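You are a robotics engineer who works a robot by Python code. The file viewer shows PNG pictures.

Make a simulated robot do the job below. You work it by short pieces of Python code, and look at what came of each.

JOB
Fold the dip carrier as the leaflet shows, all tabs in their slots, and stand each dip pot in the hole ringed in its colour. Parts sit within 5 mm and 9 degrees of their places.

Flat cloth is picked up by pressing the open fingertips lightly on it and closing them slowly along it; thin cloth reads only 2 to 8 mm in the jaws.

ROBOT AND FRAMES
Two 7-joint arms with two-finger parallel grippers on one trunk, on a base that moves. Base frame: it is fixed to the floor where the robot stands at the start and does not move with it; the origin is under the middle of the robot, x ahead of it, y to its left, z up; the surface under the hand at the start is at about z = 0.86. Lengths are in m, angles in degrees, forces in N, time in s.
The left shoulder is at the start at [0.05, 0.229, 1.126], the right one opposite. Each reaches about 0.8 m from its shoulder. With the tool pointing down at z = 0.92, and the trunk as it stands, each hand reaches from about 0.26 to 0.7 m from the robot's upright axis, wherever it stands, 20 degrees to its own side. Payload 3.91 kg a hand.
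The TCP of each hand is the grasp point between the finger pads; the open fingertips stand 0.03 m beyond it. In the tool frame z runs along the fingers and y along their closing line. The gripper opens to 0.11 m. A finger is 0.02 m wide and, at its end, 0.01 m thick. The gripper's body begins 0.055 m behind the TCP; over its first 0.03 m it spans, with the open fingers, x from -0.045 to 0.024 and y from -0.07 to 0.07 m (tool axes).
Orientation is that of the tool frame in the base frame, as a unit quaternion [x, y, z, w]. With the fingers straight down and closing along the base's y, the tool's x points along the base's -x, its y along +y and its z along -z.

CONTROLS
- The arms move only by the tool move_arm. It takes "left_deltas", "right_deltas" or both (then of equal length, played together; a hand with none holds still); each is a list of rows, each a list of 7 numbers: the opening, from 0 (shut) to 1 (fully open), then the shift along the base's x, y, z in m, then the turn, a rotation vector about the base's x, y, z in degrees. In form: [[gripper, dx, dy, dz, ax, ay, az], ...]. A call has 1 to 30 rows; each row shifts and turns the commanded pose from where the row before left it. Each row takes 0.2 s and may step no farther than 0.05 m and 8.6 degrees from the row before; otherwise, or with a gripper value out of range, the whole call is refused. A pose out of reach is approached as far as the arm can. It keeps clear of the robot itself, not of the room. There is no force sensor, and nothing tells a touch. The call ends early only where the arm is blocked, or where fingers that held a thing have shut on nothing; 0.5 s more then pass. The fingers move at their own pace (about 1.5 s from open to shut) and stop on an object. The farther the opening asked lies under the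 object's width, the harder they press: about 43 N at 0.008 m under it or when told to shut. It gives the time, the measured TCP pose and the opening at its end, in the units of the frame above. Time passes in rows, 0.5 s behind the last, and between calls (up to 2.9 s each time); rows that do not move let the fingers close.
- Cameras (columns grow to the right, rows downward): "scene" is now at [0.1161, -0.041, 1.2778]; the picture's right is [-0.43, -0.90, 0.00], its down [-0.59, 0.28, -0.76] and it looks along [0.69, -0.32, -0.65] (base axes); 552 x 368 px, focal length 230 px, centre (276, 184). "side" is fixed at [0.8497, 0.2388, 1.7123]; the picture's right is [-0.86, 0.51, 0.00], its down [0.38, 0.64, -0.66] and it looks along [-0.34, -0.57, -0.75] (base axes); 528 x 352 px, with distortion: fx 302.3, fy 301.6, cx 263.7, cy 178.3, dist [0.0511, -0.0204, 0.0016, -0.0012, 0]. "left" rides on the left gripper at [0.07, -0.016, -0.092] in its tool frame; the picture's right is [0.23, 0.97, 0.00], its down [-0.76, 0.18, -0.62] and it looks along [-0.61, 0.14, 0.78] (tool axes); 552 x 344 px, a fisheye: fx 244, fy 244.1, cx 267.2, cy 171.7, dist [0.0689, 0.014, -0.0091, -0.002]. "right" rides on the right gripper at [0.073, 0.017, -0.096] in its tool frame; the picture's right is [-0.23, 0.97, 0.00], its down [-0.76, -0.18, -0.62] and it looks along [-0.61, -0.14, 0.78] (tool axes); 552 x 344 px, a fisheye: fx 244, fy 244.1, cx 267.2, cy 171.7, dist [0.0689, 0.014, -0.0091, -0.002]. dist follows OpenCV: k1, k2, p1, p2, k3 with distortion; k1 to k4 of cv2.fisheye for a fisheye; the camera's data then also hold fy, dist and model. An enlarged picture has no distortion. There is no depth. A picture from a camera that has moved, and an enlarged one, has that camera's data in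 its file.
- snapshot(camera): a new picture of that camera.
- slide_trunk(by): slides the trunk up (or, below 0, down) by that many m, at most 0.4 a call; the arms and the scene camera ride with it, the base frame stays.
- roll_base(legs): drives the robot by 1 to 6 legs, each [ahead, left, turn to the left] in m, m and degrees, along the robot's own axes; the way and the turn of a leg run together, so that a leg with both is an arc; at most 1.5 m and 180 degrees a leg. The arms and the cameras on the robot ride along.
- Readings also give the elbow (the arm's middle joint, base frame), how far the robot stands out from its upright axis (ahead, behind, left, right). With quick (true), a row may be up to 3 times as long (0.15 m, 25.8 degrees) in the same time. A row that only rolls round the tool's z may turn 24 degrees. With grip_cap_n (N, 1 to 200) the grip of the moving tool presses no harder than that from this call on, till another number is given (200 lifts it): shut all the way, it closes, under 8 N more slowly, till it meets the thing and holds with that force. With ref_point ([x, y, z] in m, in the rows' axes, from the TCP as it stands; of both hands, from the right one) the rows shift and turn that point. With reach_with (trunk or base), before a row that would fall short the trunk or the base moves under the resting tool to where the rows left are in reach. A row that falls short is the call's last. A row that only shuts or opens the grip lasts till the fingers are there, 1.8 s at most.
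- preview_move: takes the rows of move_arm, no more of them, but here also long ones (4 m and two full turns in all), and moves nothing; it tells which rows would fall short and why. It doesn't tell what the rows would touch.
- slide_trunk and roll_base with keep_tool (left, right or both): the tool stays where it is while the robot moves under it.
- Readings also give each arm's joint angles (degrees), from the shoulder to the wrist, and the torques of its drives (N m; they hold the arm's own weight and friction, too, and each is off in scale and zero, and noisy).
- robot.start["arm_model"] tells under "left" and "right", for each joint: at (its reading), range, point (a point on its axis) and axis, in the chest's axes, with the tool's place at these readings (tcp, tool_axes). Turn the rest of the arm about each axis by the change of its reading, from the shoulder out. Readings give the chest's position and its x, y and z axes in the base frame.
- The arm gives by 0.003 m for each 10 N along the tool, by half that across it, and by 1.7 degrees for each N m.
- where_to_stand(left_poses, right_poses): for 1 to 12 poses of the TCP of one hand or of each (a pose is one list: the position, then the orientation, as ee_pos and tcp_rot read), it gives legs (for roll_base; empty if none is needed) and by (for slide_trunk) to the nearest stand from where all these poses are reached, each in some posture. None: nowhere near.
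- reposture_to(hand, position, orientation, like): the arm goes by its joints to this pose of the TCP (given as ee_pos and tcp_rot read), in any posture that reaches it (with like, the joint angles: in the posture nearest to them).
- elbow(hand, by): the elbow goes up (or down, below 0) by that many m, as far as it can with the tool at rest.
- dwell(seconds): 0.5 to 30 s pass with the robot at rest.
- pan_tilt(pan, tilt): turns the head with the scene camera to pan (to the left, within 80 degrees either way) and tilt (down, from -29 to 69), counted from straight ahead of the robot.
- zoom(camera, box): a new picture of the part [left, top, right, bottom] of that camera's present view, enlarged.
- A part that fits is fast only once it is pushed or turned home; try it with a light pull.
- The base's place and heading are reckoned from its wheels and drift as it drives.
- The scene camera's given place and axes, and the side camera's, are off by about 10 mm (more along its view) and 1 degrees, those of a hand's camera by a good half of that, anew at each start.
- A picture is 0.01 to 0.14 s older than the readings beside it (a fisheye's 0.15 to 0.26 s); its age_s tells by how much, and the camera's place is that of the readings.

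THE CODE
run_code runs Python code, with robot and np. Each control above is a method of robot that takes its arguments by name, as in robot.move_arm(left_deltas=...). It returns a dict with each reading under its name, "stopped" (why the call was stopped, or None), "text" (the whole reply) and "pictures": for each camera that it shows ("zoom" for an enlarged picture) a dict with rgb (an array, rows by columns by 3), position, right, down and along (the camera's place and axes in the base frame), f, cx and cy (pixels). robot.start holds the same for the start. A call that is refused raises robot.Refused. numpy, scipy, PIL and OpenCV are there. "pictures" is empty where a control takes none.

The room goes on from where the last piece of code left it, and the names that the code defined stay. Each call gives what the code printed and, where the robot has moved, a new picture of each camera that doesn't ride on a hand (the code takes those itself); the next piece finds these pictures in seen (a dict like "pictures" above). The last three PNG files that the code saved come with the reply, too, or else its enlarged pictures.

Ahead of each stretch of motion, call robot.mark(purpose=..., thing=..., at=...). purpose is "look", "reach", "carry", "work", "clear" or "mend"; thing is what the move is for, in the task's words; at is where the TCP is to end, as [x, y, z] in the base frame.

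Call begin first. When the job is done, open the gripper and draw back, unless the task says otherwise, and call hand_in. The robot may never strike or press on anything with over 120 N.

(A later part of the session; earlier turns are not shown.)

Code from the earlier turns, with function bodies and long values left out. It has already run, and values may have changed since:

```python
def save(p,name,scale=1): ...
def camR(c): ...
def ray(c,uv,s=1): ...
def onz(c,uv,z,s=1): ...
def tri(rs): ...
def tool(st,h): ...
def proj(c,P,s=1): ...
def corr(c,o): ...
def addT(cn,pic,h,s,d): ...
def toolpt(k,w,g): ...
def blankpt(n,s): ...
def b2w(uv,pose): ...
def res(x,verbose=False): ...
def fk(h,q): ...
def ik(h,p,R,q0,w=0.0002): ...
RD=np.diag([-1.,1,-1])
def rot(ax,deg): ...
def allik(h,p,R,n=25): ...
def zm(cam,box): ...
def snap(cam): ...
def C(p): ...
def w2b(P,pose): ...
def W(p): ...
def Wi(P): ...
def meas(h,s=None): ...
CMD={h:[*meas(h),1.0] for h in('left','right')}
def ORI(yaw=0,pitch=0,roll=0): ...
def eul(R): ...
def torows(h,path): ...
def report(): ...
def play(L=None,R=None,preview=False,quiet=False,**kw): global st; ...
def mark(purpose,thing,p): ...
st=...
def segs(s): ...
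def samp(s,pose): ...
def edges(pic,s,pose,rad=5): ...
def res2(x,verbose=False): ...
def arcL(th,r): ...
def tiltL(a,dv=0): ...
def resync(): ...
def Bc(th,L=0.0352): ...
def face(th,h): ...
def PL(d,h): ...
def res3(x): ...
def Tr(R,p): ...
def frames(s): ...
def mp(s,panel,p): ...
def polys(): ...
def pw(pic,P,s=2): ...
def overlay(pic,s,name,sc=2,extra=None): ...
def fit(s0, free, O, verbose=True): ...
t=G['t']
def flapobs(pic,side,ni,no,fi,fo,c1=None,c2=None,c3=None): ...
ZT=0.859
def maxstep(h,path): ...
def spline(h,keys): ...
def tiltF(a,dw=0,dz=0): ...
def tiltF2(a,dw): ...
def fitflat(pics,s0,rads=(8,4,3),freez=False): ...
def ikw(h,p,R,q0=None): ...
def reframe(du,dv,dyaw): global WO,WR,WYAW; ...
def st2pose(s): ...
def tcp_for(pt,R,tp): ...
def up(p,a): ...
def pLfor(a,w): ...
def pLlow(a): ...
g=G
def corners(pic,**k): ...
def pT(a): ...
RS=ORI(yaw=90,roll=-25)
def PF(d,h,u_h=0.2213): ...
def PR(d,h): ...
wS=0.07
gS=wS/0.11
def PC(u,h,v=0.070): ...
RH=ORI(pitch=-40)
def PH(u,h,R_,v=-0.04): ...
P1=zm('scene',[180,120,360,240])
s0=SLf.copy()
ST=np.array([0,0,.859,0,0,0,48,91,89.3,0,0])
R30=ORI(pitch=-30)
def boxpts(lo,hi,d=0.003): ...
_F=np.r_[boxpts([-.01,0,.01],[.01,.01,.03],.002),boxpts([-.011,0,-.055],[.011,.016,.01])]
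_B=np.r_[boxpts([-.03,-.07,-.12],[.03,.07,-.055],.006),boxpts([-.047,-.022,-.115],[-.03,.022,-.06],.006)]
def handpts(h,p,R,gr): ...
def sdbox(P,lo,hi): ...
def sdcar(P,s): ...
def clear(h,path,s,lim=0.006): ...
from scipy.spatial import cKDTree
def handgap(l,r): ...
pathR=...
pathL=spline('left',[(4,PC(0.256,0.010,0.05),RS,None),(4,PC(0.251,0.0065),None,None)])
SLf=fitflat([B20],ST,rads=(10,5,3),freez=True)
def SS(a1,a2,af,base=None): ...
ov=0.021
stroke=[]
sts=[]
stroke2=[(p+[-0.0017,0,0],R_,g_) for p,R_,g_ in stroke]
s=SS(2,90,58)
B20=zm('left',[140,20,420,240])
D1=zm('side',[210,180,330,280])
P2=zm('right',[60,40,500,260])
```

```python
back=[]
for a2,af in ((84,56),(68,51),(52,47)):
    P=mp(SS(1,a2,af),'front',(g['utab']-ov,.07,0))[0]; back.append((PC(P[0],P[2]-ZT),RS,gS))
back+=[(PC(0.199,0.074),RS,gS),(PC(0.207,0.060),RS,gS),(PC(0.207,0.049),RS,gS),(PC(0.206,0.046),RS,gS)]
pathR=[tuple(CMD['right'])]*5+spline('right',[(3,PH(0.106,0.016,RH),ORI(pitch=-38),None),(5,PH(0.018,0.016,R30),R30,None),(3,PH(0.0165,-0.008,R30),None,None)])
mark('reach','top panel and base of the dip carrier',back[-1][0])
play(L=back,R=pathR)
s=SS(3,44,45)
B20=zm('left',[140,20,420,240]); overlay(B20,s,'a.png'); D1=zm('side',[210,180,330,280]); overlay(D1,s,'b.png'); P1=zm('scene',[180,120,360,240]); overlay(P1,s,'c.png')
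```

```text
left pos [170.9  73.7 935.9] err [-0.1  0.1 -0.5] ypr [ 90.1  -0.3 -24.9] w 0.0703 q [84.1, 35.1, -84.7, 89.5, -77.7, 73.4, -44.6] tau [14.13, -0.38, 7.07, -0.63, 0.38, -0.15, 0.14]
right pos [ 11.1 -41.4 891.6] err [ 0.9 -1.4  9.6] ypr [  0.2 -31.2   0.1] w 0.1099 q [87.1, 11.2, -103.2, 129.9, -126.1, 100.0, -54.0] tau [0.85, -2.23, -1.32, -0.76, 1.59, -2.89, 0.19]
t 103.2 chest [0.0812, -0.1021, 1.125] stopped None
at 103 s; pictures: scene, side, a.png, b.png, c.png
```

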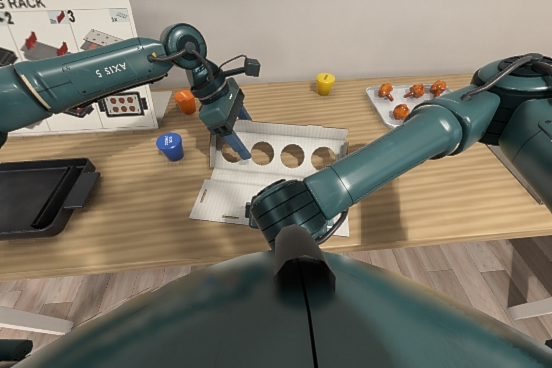

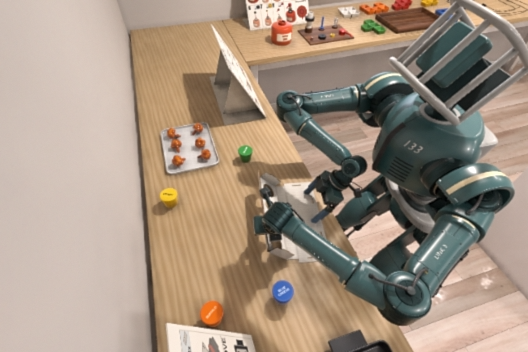

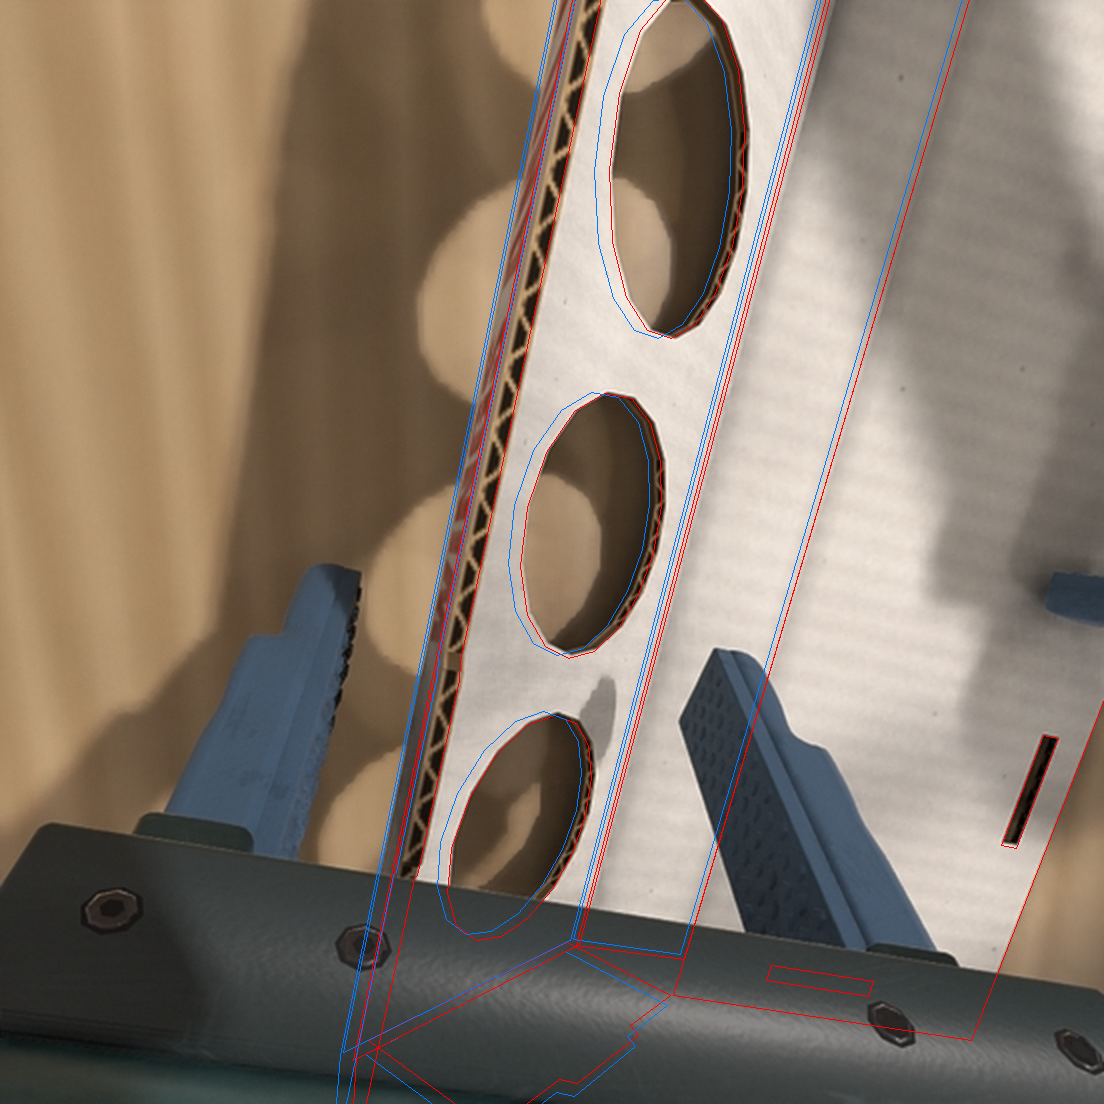

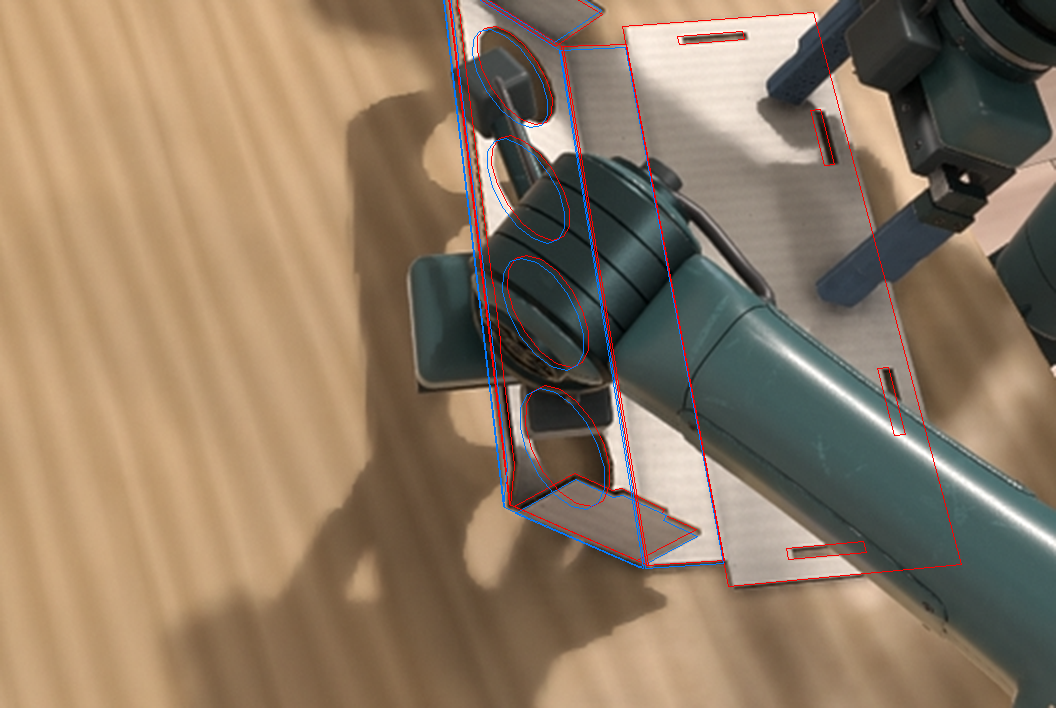

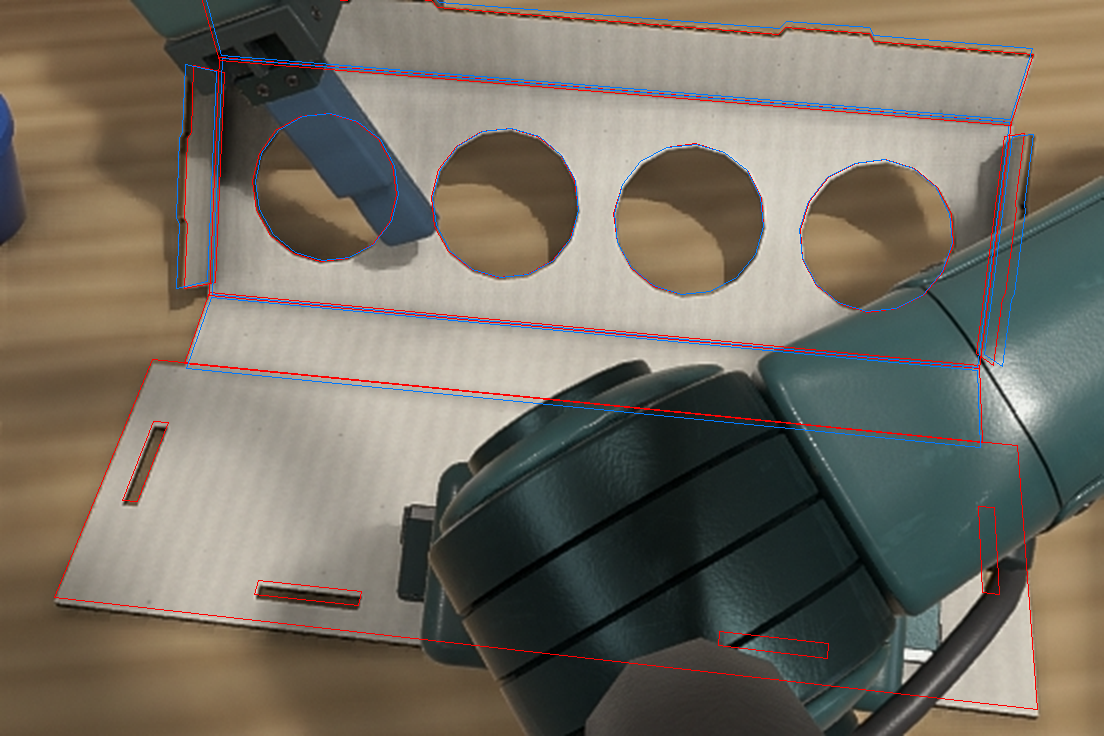

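```python
def zat(cam,P,size,asp=1.5):
    s_=snap(cam); c=C(s_); q=(W(P)-c['position'])@camR(c)
    if cam in('left','right'):
        th=np.arctan2(np.hypot(*q[:2]),q[2]); k=s_['dist']; td=th*(1+k[0]*th**2+k[1]*th**4+k[2]*th**6+k[3]*th**8); uv=q[:2]/np.hypot(*q[:2])*td*c['f']+[c['cx'],c['cy']]
    else: uv=q[:2]/q[2]*c['f']+[c['cx'],c['cy']]
    H,Wd=s_['rgb'].shape[:2]; h=size/asp
    l=np.clip(uv[0]-size/2,0,Wd-size); tp=np.clip(uv[1]-h/2,0,H-h)
    return zm(cam,[l,tp,l+size,tp+h])
Q1=zat('scene',mp(s,'top',(g['uc'],.125,0.01))[0],80); overlay(Q1,s,'a.png')
Q2=zat('scene',mp(s,'top',(g['uc'],-.125,0.01))[0],80); overlay(Q2,s,'b.png')
def Pst2(s,sd=0.02):
    return mp(s,'top',(g['uf'],.07,0))[0]-[0,0,sd] if s[4]+s[5]<=90 else mp(s,'top',(g['uf']-sd,.07,0))[0]
stroke=[];sts=[]
for a1,a2 in ((3,46),(7,55),(13,66),(19,76),(26,83),(36,85),(46,86),(54,86),(59,86)):
    s_=SS(a1,a2,45); P=Pst2(s_); stroke.append((PC(P[0],P[2]-ZT,0.069),RS,gS)); sts.append(s_)
clear('left',stroke,sts); clear('right',[(PH(0.0175,0.003,R30),R30,1)]*len(sts),sts,0.012); print([float(round(handgap(l,CMD['right']),3)) for l in stroke])
play(L=stroke,preview=True)
```

```text
left 1 [('f-', 'top', 0.0), ('f-', 'front', -0.3)]
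left 2 [('f-', 'top', 0.0), ('f-', 'front', -0.1)]
left 3 [('f-', 'top', 0.0), ('f-', 'front', 0.2)]
left 4 [('f-', 'top', 0.0), ('f-', 'front', 2.3)]
left 5 [('f-', 'top', 0.0)]
left 6 [('f-', 'top', -0.0)]
left 7 [('f-', 'top', -0.0)]
left 8 [('f-', 'top', -0.0)]
left 9 [('f-', 'top', 0.0)]
right 1 [('f+', 'base', 0.0), ('f-', 'base', 0.0)]
right 2 [('f+', 'base', 0.0), ('f-', 'base', 0.0)]
right 3 [('f+', 'base', 0.0), ('f-', 'base', 0.0)]
right 4 [('f+', 'base', 0.0), ('f-', 'base', 0.0)]
right 5 [('f+', 'base', 0.0), ('f-', 'base', 0.0)]
right 6 [('f+', 'base', 0.0), ('f-', 'base', 0.0)]
right 7 [('f+', 'base', 0.0), ('f-', 'base', 0.0)]
right 8 [('f+', 'base', 0.0), ('f-', 'base', 0.0)]
right 9 [('f+', 'base', 0.0), ('f+', 'front', 9.4), ('f-', 'base', 0.0), ('f-', 'front', 8.2)]
[0.096, 0.084, 0.064, 0.042, 0.028, 0.021, 0.021, 0.021, 0.02]
every row is in reach
at 103 s; pictures: scene, side, a.png, b.png
```

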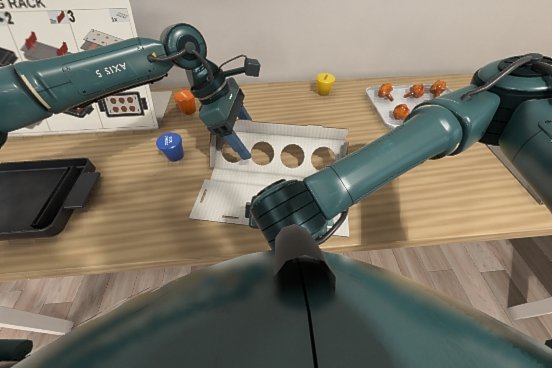

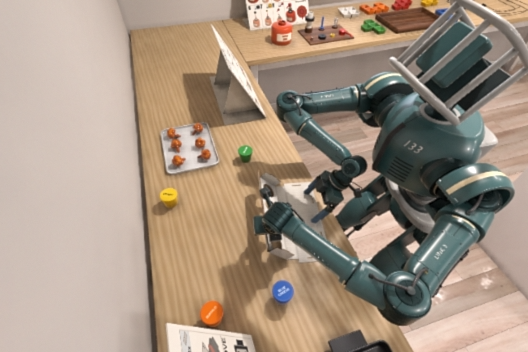

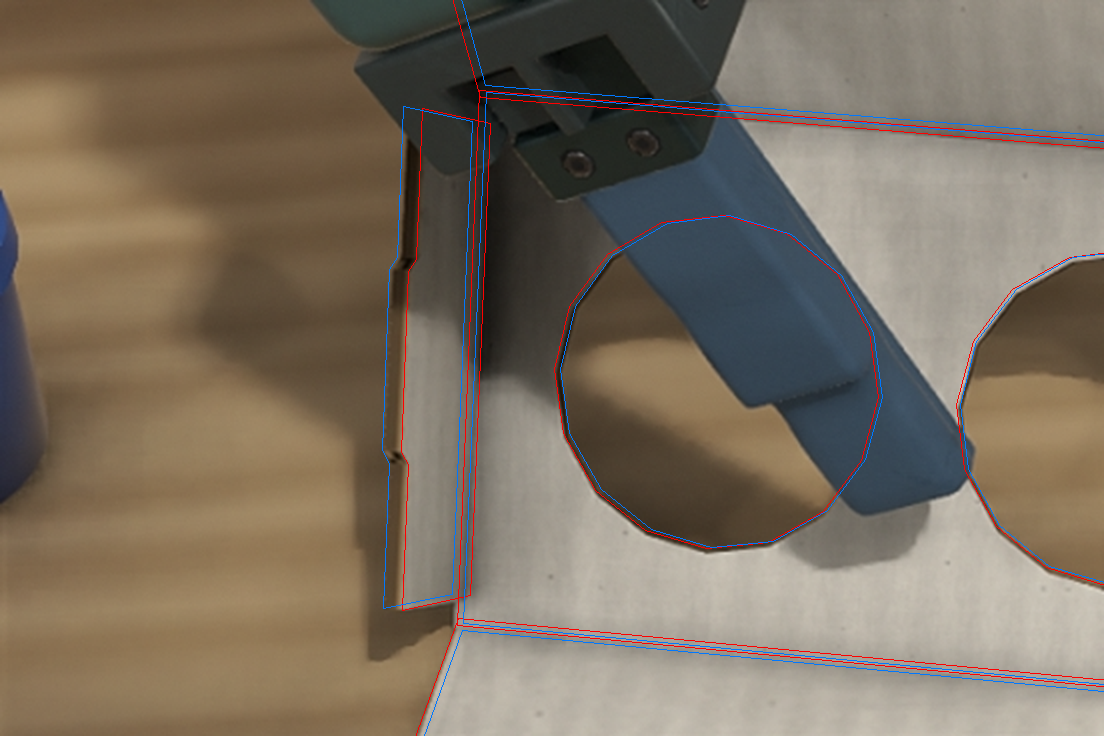

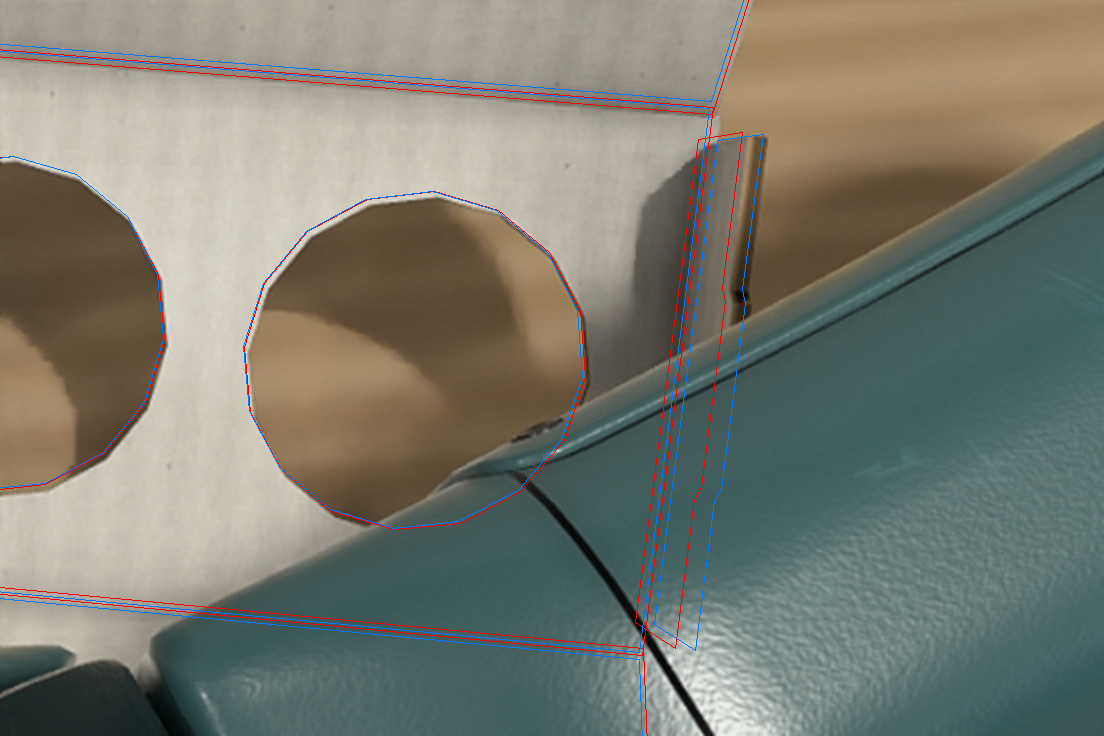

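```python
mark('work','lid of the dip carrier',stroke[-1][0])
play(L=stroke)
s=sts[-1].copy()
B20=zm('left',[140,20,420,240]); overlay(B20,s,'a.png'); D1=zm('side',[230,170,350,280]); overlay(D1,s,'b.png'); P2=zm('right',[60,40,500,260]); overlay(P2,s,'c.png')
```

```text
left pos [ 25.3  71.9 961.5] err [ 0.  -0.7  0.4] ypr [ 90.1  -0.6 -25. ] w 0.0703 q [86.0, 51.2, -84.0, 125.5, -81.0, 70.5, -23.7] tau [8.96, -0.26, 4.93, -1.09, 0.32, -0.07, 0.2]
right pos [ 11.1 -41.3 891.6] err [ 0.9 -1.3  9.6] ypr [  0.2 -31.3   0.2] w 0.1099 q [86.9, 11.2, -103.5, 129.8, -126.4, 99.9, -53.9] tau [0.78, -2.05, -1.17, -0.94, 1.62, -2.89, 0.14]
t 105.2 chest [0.08, -0.1007, 1.1256] stopped None
at 105 s; pictures: scene, side, a.png, b.png, c.png
```

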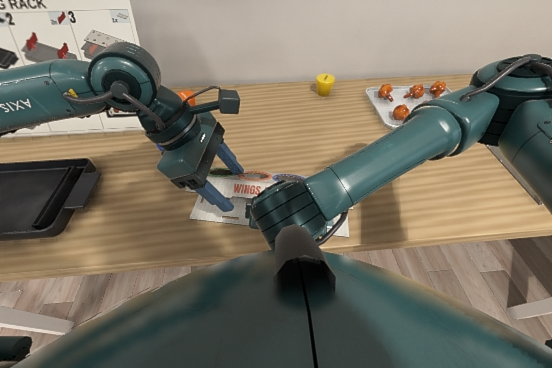

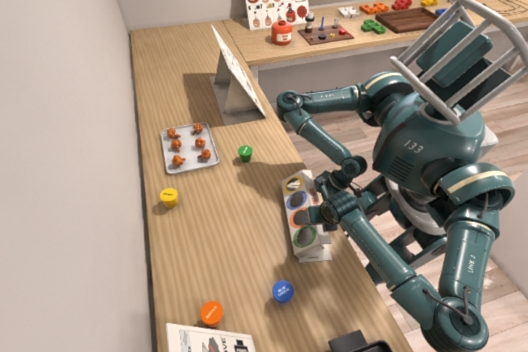

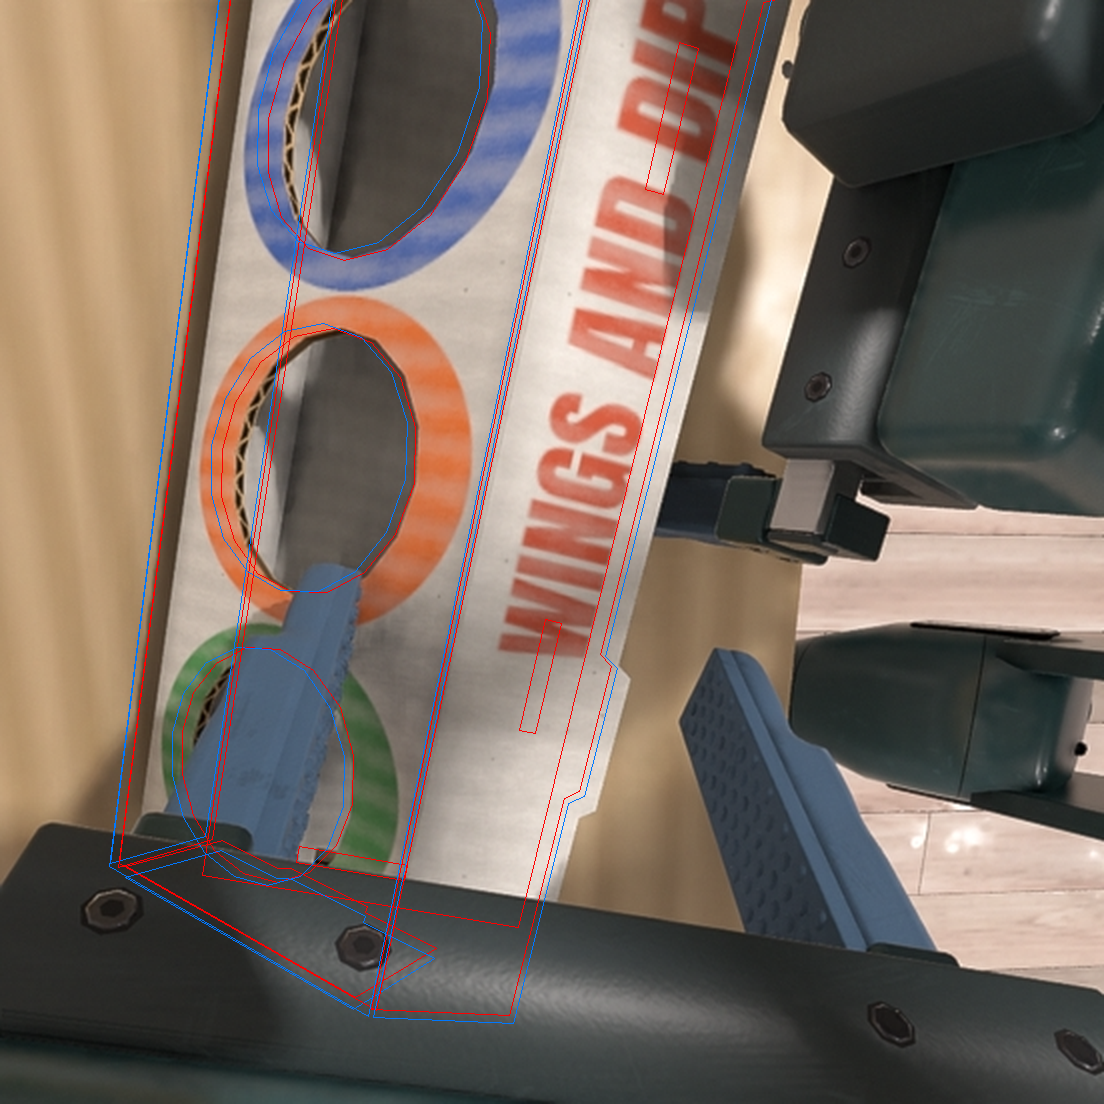

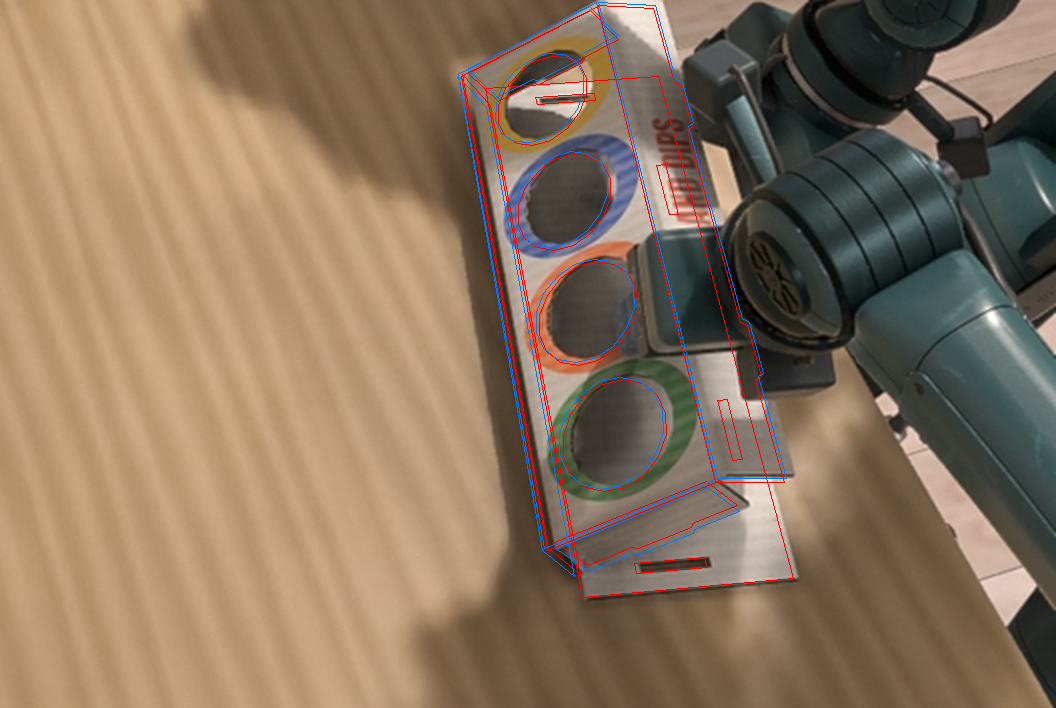

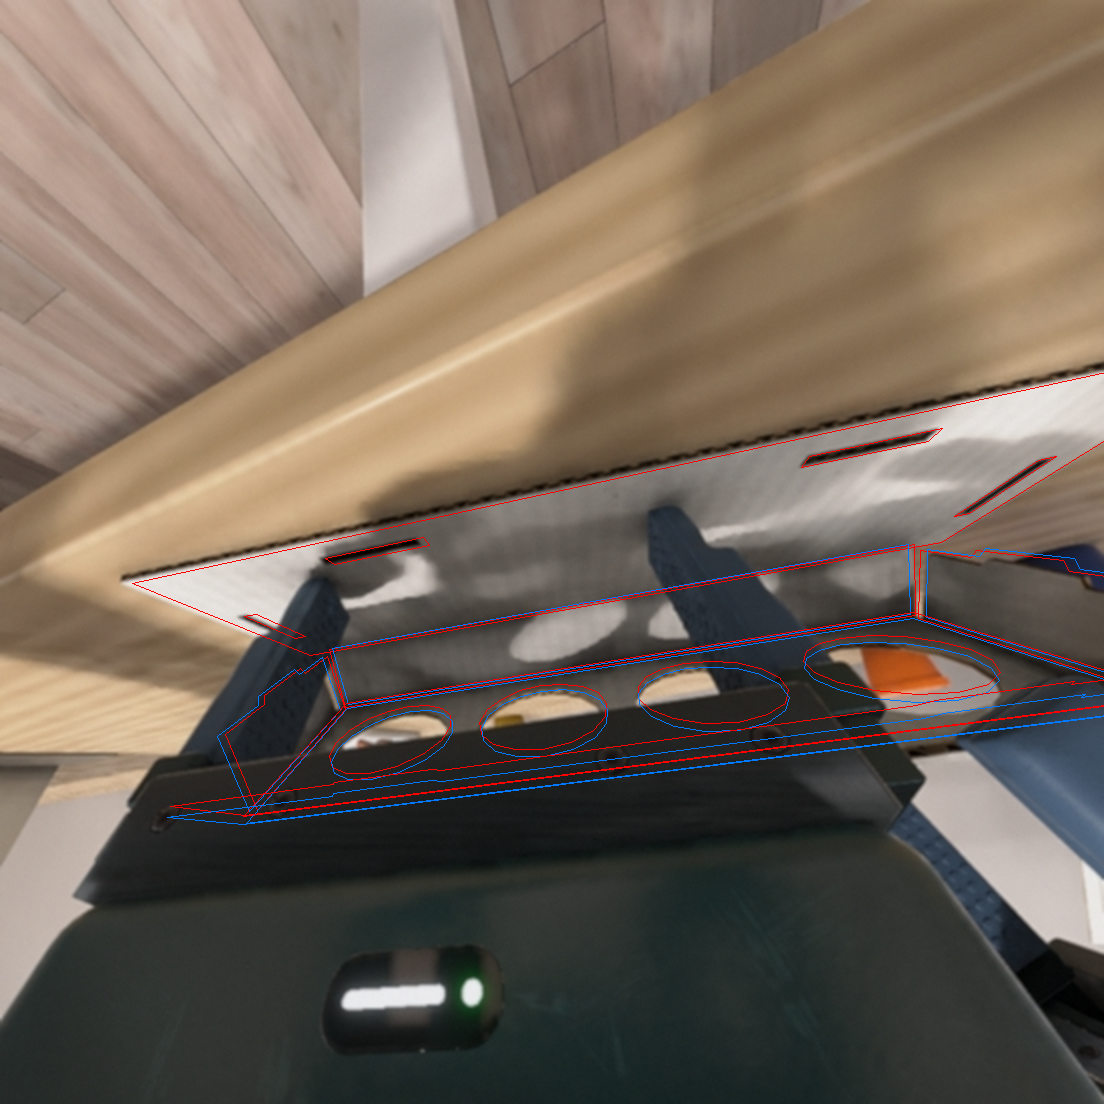

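```python
O=corners(B20,TL3o=(630,679),TL2o=(596,810))+corners(D1,WLo=(794,474),LFo=(748,507),BNL=(797,578),BFL=(584,597))
O+=[(B20,'top',(g['uc']-g['r'],.034,0),(239,462)),(B20,'top',(g['uc']+g['r'],.034,0),(413,478))]
s=fit(s,[0,1,4,5,6],O); overlay(B20,s,'a.png')
p,R_=meas('left'); tip=p+R_@np.array([-.01,-wS/2,.03]); T=frames(s)['top']; print((tip-T[:3,3])@T[:3,:3], tip)
clear('right',[(PH(0.0175,0.003,R30),R30,1)],s,0.02)
SC=s.copy()
```

```text
state [ -3.6   0.9 859. ] [ 0.  67.8 71.8 54.6 91.  89.3  0.   0. ] res [-0. -0. -1.  1. -2. -1.  4. -6.  2.  2.  2.  2. -6. -8.  3.  6.]
[0.1948 0.0676 0.0031] [0.0606 0.0685 0.9304]
right 1 [('f+', 'base', 0.0), ('f+', 'front', 11.9), ('f-', 'base', 0.0), ('f-', 'front', 10.7), ('body', 'front', 11.1)]
at 105 s; pictures: a.png
```

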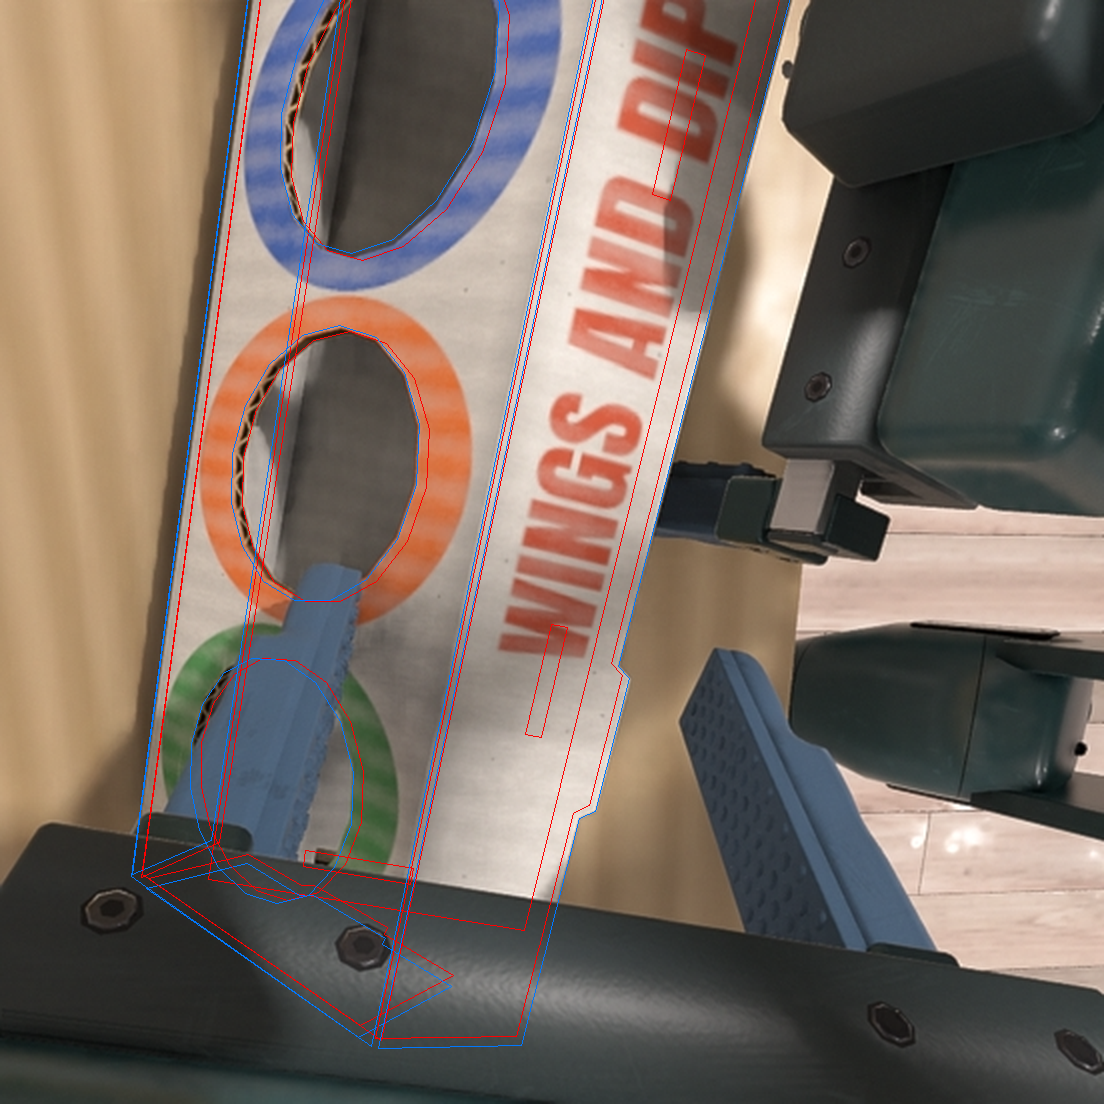

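```python
base=ST.copy(); base[0]=-0.003; base[1]=0.0003
pathL=[];sts=[]
for a1,a2 in ((66.5,77),(66,81),(67,83),(70,84),(75,86),(80,87),(83.5,87.5),(85,88)):
    s_=SS(a1,a2,46,base); P=mp(s_,'top',(g['uf']-0.0255,.069,0))[0]; pathL.append((PC(P[0],P[2]-ZT,0.069),RS,gS)); sts.append(s_)
print([ (p*1000).round(0) for p,_,_ in pathL],CMD['left'][0])
R35=ORI(pitch=-35)
ptop=np.array([0.027,-0.1015,ZT+0.03+0.046])
pathR=spline('right',[(2,PH(0.0165,-0.002,R35),R35,None),(2,PH(-0.008,0.014,R35,-0.045),R35,None),(3,PH(-0.045,0.030,ORI(pitch=-22),-0.075),ORI(pitch=-22),0.53),(3,[-0.028,-0.098,ZT+0.03+0.062],ORI(pitch=-8),None),(4,ptop+[0,0,0.012],ORI(),None)])
n=len(pathR); sts+= [sts[-1]]*(n-len(sts)); pl=pathL+[pathL[-1]]*(n-len(pathL))
clear('right',pathR,sts,0.012); clear('left',pathL,sts); print([float(round(handgap(l,r_),3)) for l,r_ in zip(pl,pathR)])
play(L=pathL,R=pathR,preview=True)
```

```text
[array([ 25.,  73., 961.]), array([ 23.,  73., 958.]), array([ 21.,  73., 955.]), array([ 17.,  73., 952.]), array([ 11.,  73., 946.]), array([  7.,  73., 941.]), array([  4.,  73., 937.]), array([  2.,  73., 935.])] [0.0253 0.0726 0.9611]
right 1 [('f+', 'base', -1.5), ('f-', 'base', -1.5), ('body', 'front', 5.2)]
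right 2 [('f+', 'base', -1.4), ('f+', 'front', 12.0), ('f-', 'base', -1.4), ('f-', 'front', 10.5)]
right 3 [('f+', 'base', 2.3), ('f+', 'front', 11.0), ('f-', 'base', 2.3), ('f-', 'front', 10.5)]
right 4 [('f+', 'base', 11.8), ('f+', 'front', 10.9), ('f-', 'base', 11.8), ('f-', 'front', 10.9)]
right 5 [('f+', 'front', 7.8), ('f-', 'front', 4.7)]
right 6 [('f+', 'front', 9.1), ('f-', 'front', 6.9)]
right 13 [('f+', 'top', 11.3), ('f+', 'front', 11.6), ('f-', 'top', 11.3), ('f-', 'front', 11.6)]
right 14 [('f+', 'top', 11.3), ('f-', 'top', 11.3)]
left 1 [('f-', 'top', 0.0)]
left 2 [('f-', 'top', -0.0)]
left 3 [('f-', 'top', -0.0)]
left 4 [('f-', 'top', 0.0)]
left 5 [('f-', 'top', 0.0)]
left 6 [('f-', 'top', -0.0)]
left 7 [('f-', 'top', -0.0)]
left 8 [('f-', 'top', -0.0)]
[0.02, 0.02, 0.021, 0.025, 0.047, 0.063, 0.068, 0.055, 0.046, 0.043, 0.043, 0.044, 0.045, 0.045]
every row is in reach
at 105 s; pictures: scene, side
```

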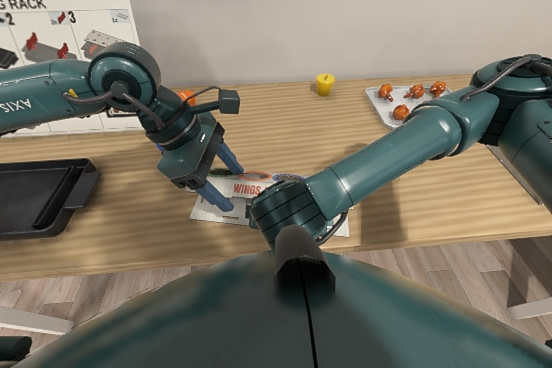

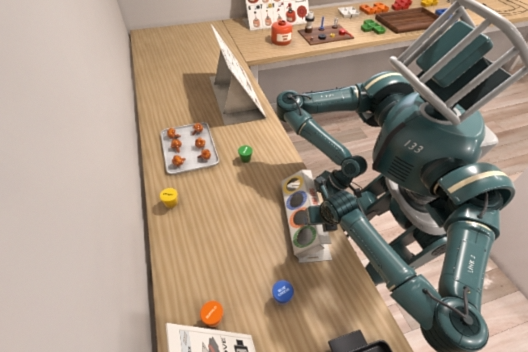

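```python
pathL=[];sts=[]
for a1,a2 in ((66.5,77),(66,81),(66,83),(67,84),(70,85),(75,86),(80,87),(83.5,87.5),(85,88)):
    s_=SS(a1,a2,46,base); P=mp(s_,'top',(g['uf']-0.0255,.069,0))[0]; pathL.append((PC(P[0],P[2]-ZT,0.069),RS,gS)); sts.append(s_)
pathR=spline('right',[(2,PH(0.0165,-0.003,R35),R35,None),(1,PH(0.015,0.006,R35),R35,None),(2,PH(-0.016,0.016,R35,-0.05),R35,None),(3,PH(-0.047,0.034,ORI(pitch=-21),-0.078),ORI(pitch=-21),0.53),(3,[-0.028,-0.098,ZT+0.03+0.062],ORI(pitch=-8),None),(4,ptop+[0,0,0.012],ORI(),None)])
sts+= [sts[-1]]*(len(pathR)-len(sts)); clear('right',pathR,sts,0.007)
mark('work','lid of the dip carrier',pathL[-1][0])
play(L=pathL,R=pathR)
s=sts[-1].copy()
B20=zm('left',[140,20,420,240]); overlay(B20,s,'a.png'); D1=zm('side',[250,180,350,275]); overlay(D1,s,'b.png'); P1=zm('scene',[180,140,360,260]); overlay(P1,s,'c.png')
```

```text
right 1 [('f+', 'base', -1.4), ('f-', 'base', -1.4), ('body', 'front', 5.1)]
right 2 [('f+', 'base', -1.4), ('f-', 'base', -1.4)]
right 3 [('f+', 'base', 3.0), ('f+', 'front', 5.6), ('f-', 'base', 3.0), ('f-', 'front', 5.6)]
left pos [  6.3  71.9 942.5] err [ 4.  -0.7  8. ] ypr [ 90.1  -0.4 -25. ] w 0.07 q [83.6, 52.8, -85.8, 129.5, -84.7, 68.3, -21.5] tau [9.14, -0.22, 5.22, -1.16, 0.06, -0.15, 0.16]
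right pos [-41.4 -67.1 916.4] err [-68.4  34.4 -30.6] ypr [ -0.  -28.   -0.1] w 0.0579 q [96.7, 8.6, -104.6, 140.2, -114.7, 97.6, -40.9] tau [8.65, 0.73, 4.92, -0.29, -0.18, 0.37, -0.1]
t 107.5 chest [0.0812, -0.1013, 1.1276] stopped None
at 108 s; pictures: scene, side, a.png, b.png, c.png
```

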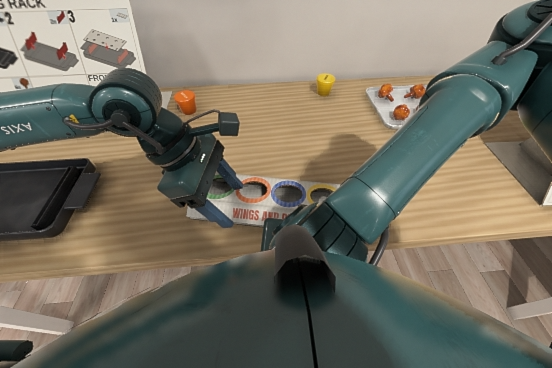

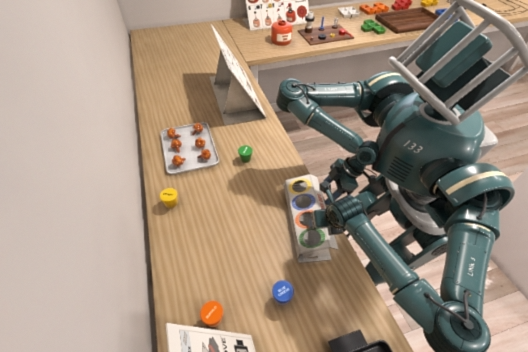

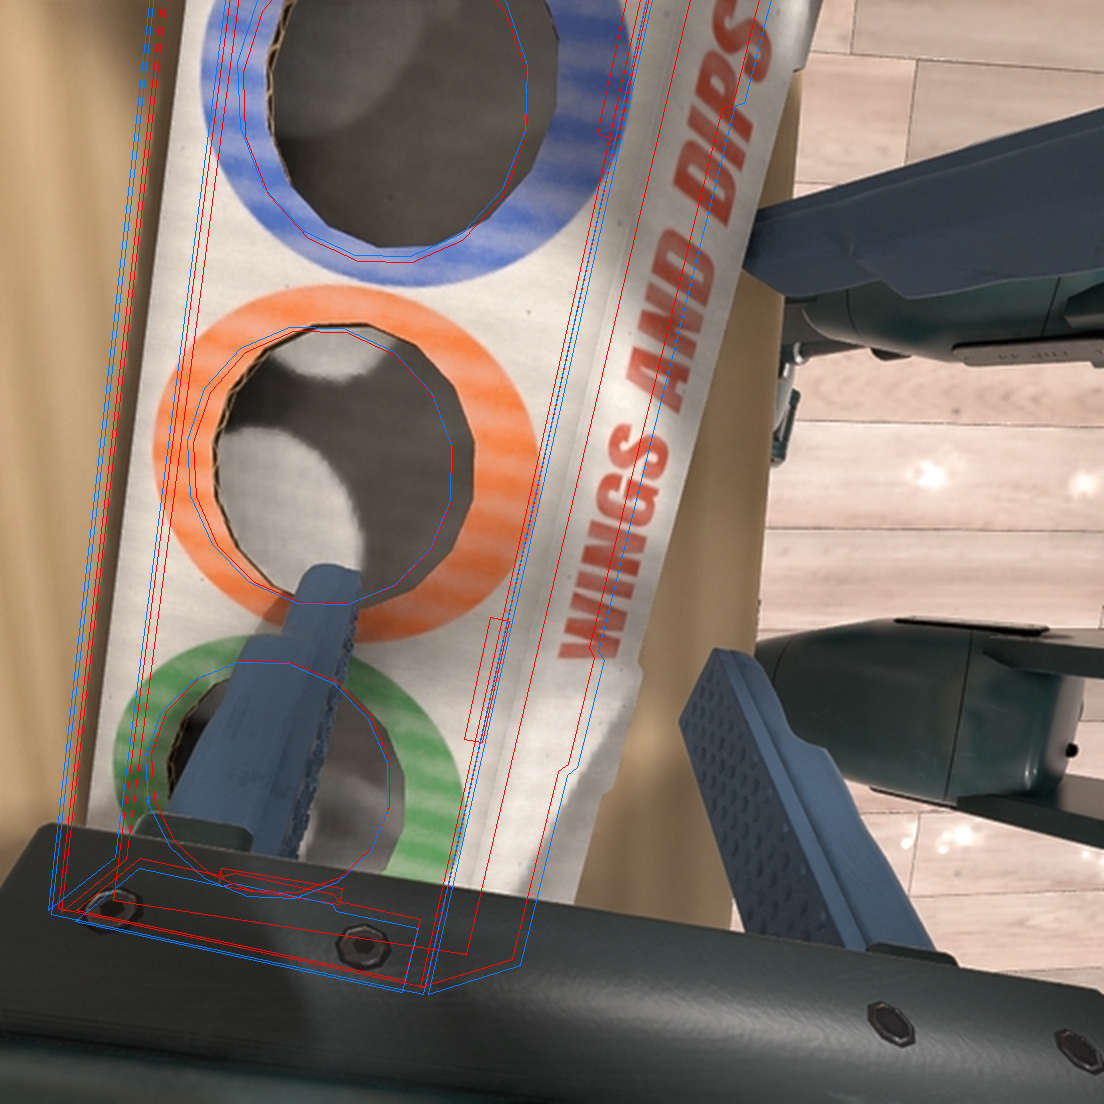

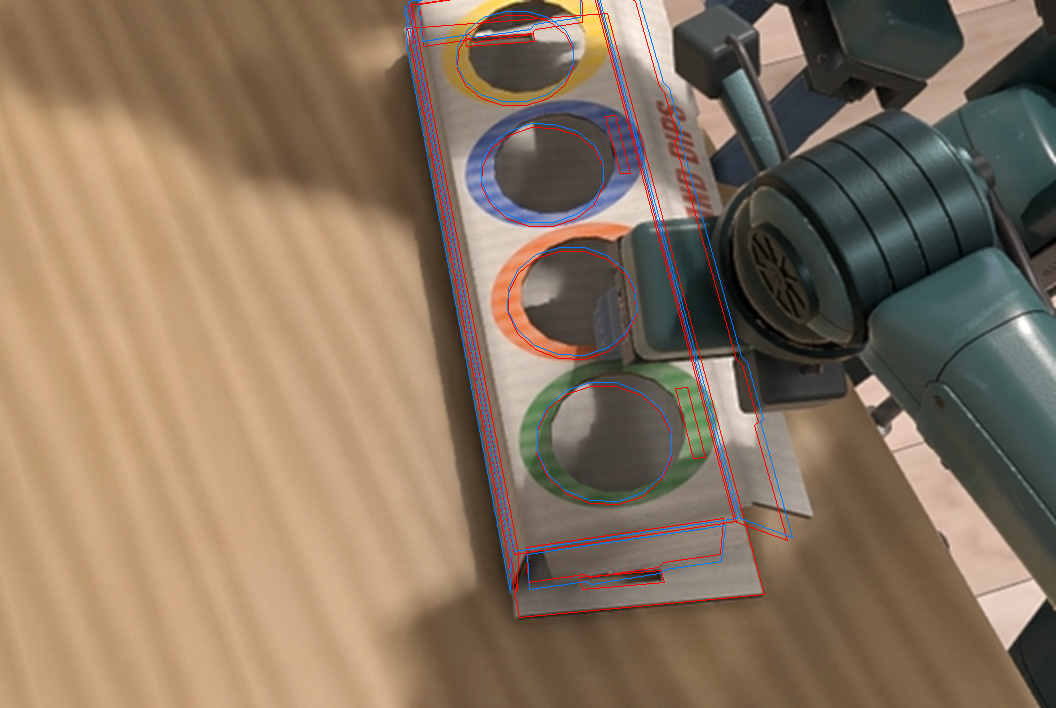

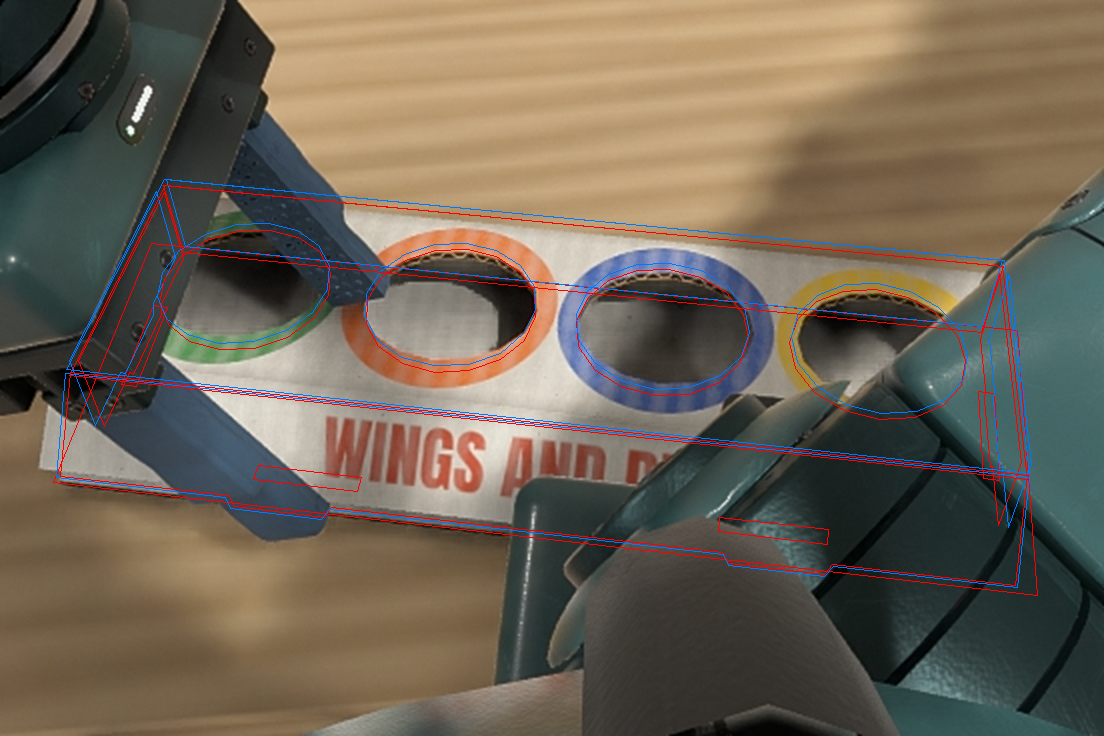

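```python
print(st['text'])
O=corners(B20,TL3o=(643,675),TL2o=(615,782))+corners(D1,WLo=(812,514),BNL=(762,594),BFL=(517,615))+corners(P1,WLo=(40,466))
O+=[(B20,'top',(g['uc']-g['r'],.034,0),(213,447)),(B20,'top',(g['uc']+g['r'],.034,0),(473,490)),(B20,'top',(g['uc']+g['r'],-.034,0),(555,118))]
s=fit(s,[0,1,4,5,6],O); overlay(B20,s,'a.png')
p,R_=meas('left'); tip=p+R_@np.array([-.01,-wS/2,.03]); T=frames(s)['top']; print((tip-T[:3,3])@T[:3,:3], tip)
clear('right',[(*meas('right'),0.53)],s,0.02)
print(pathL[6][0],pathR[6][0],eul(pathR[6][1]))
```

```text
time: 107.5
left_ee_pos: [0.4285, -0.1087, 0.9425]
left_tcp_rot: [-0.531, 0.819, -0.12, -0.18]
left_grip_width: 0.07
left_joint angles: [83.6, 52.8, -85.8, 129.5, -84.7, 68.3, -21.5]
left_joint torques: [9.14, -0.22, 5.22, -1.16, 0.06, -0.15, 0.16]
left_elbow: [0.4651, 0.2661, 1.1071]
right_ee_pos: [0.3278, -0.2158, 0.9164]
right_tcp_rot: [0.204, 0.949, -0.052, 0.236]
right_grip_width: 0.0579
right_joint angles: [96.7, 8.6, -104.6, 140.2, -114.7, 97.6, -40.9]
right_joint torques: [8.65, 0.73, 4.92, -0.29, -0.18, 0.37, -0.1]
right_elbow: [0.3487, -0.452, 1.1584]
right hand out of reach, approached as far as the arm can: row 7 (row 7: the arm would meet the robot's body; short by 0.004 m and 1.0 degrees)
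left joints allow a turn about the tool's z of: [150.0, -190.0]
right joints allow a turn about the tool's z of: [220.0, 0.0]
trunk travel left (down, up): [-0.346, 0.157]
robot x, y, heading: [0.0804, -0.1036, -17.5]
stands out: [0.423, 0.295, 0.524, 0.327]
chest position: [0.0812, -0.1013, 1.1276]
chest axes: [[0.9534, -0.3018, 0.0002], [0.3018, 0.9534, 0.0], [-0.0002, 0.0001, 1.0]]
head pan, tilt: [0.0, 52.0]
state [ -2.2  -0.3 859. ] [ 0.  96.  70.4 45.9 91.  89.3  0.   0. ] res [ 1. -4. -1.  4.  1.  5.  0. -0. -1.  2. -2.  7. -2. -5.  0. 10. -1. -8.]
[ 0.188   0.0688 -0.0031] [0.0415 0.0685 0.9113]
right 1 [('f+', 'front', 0.8), ('f-', 'front', 0.8)]
[0.0066 0.0726 0.9406] [-0.0447 -0.0687  0.9175] [  0.     -26.6269  -0.    ]
at 108 s; pictures: a.png
```

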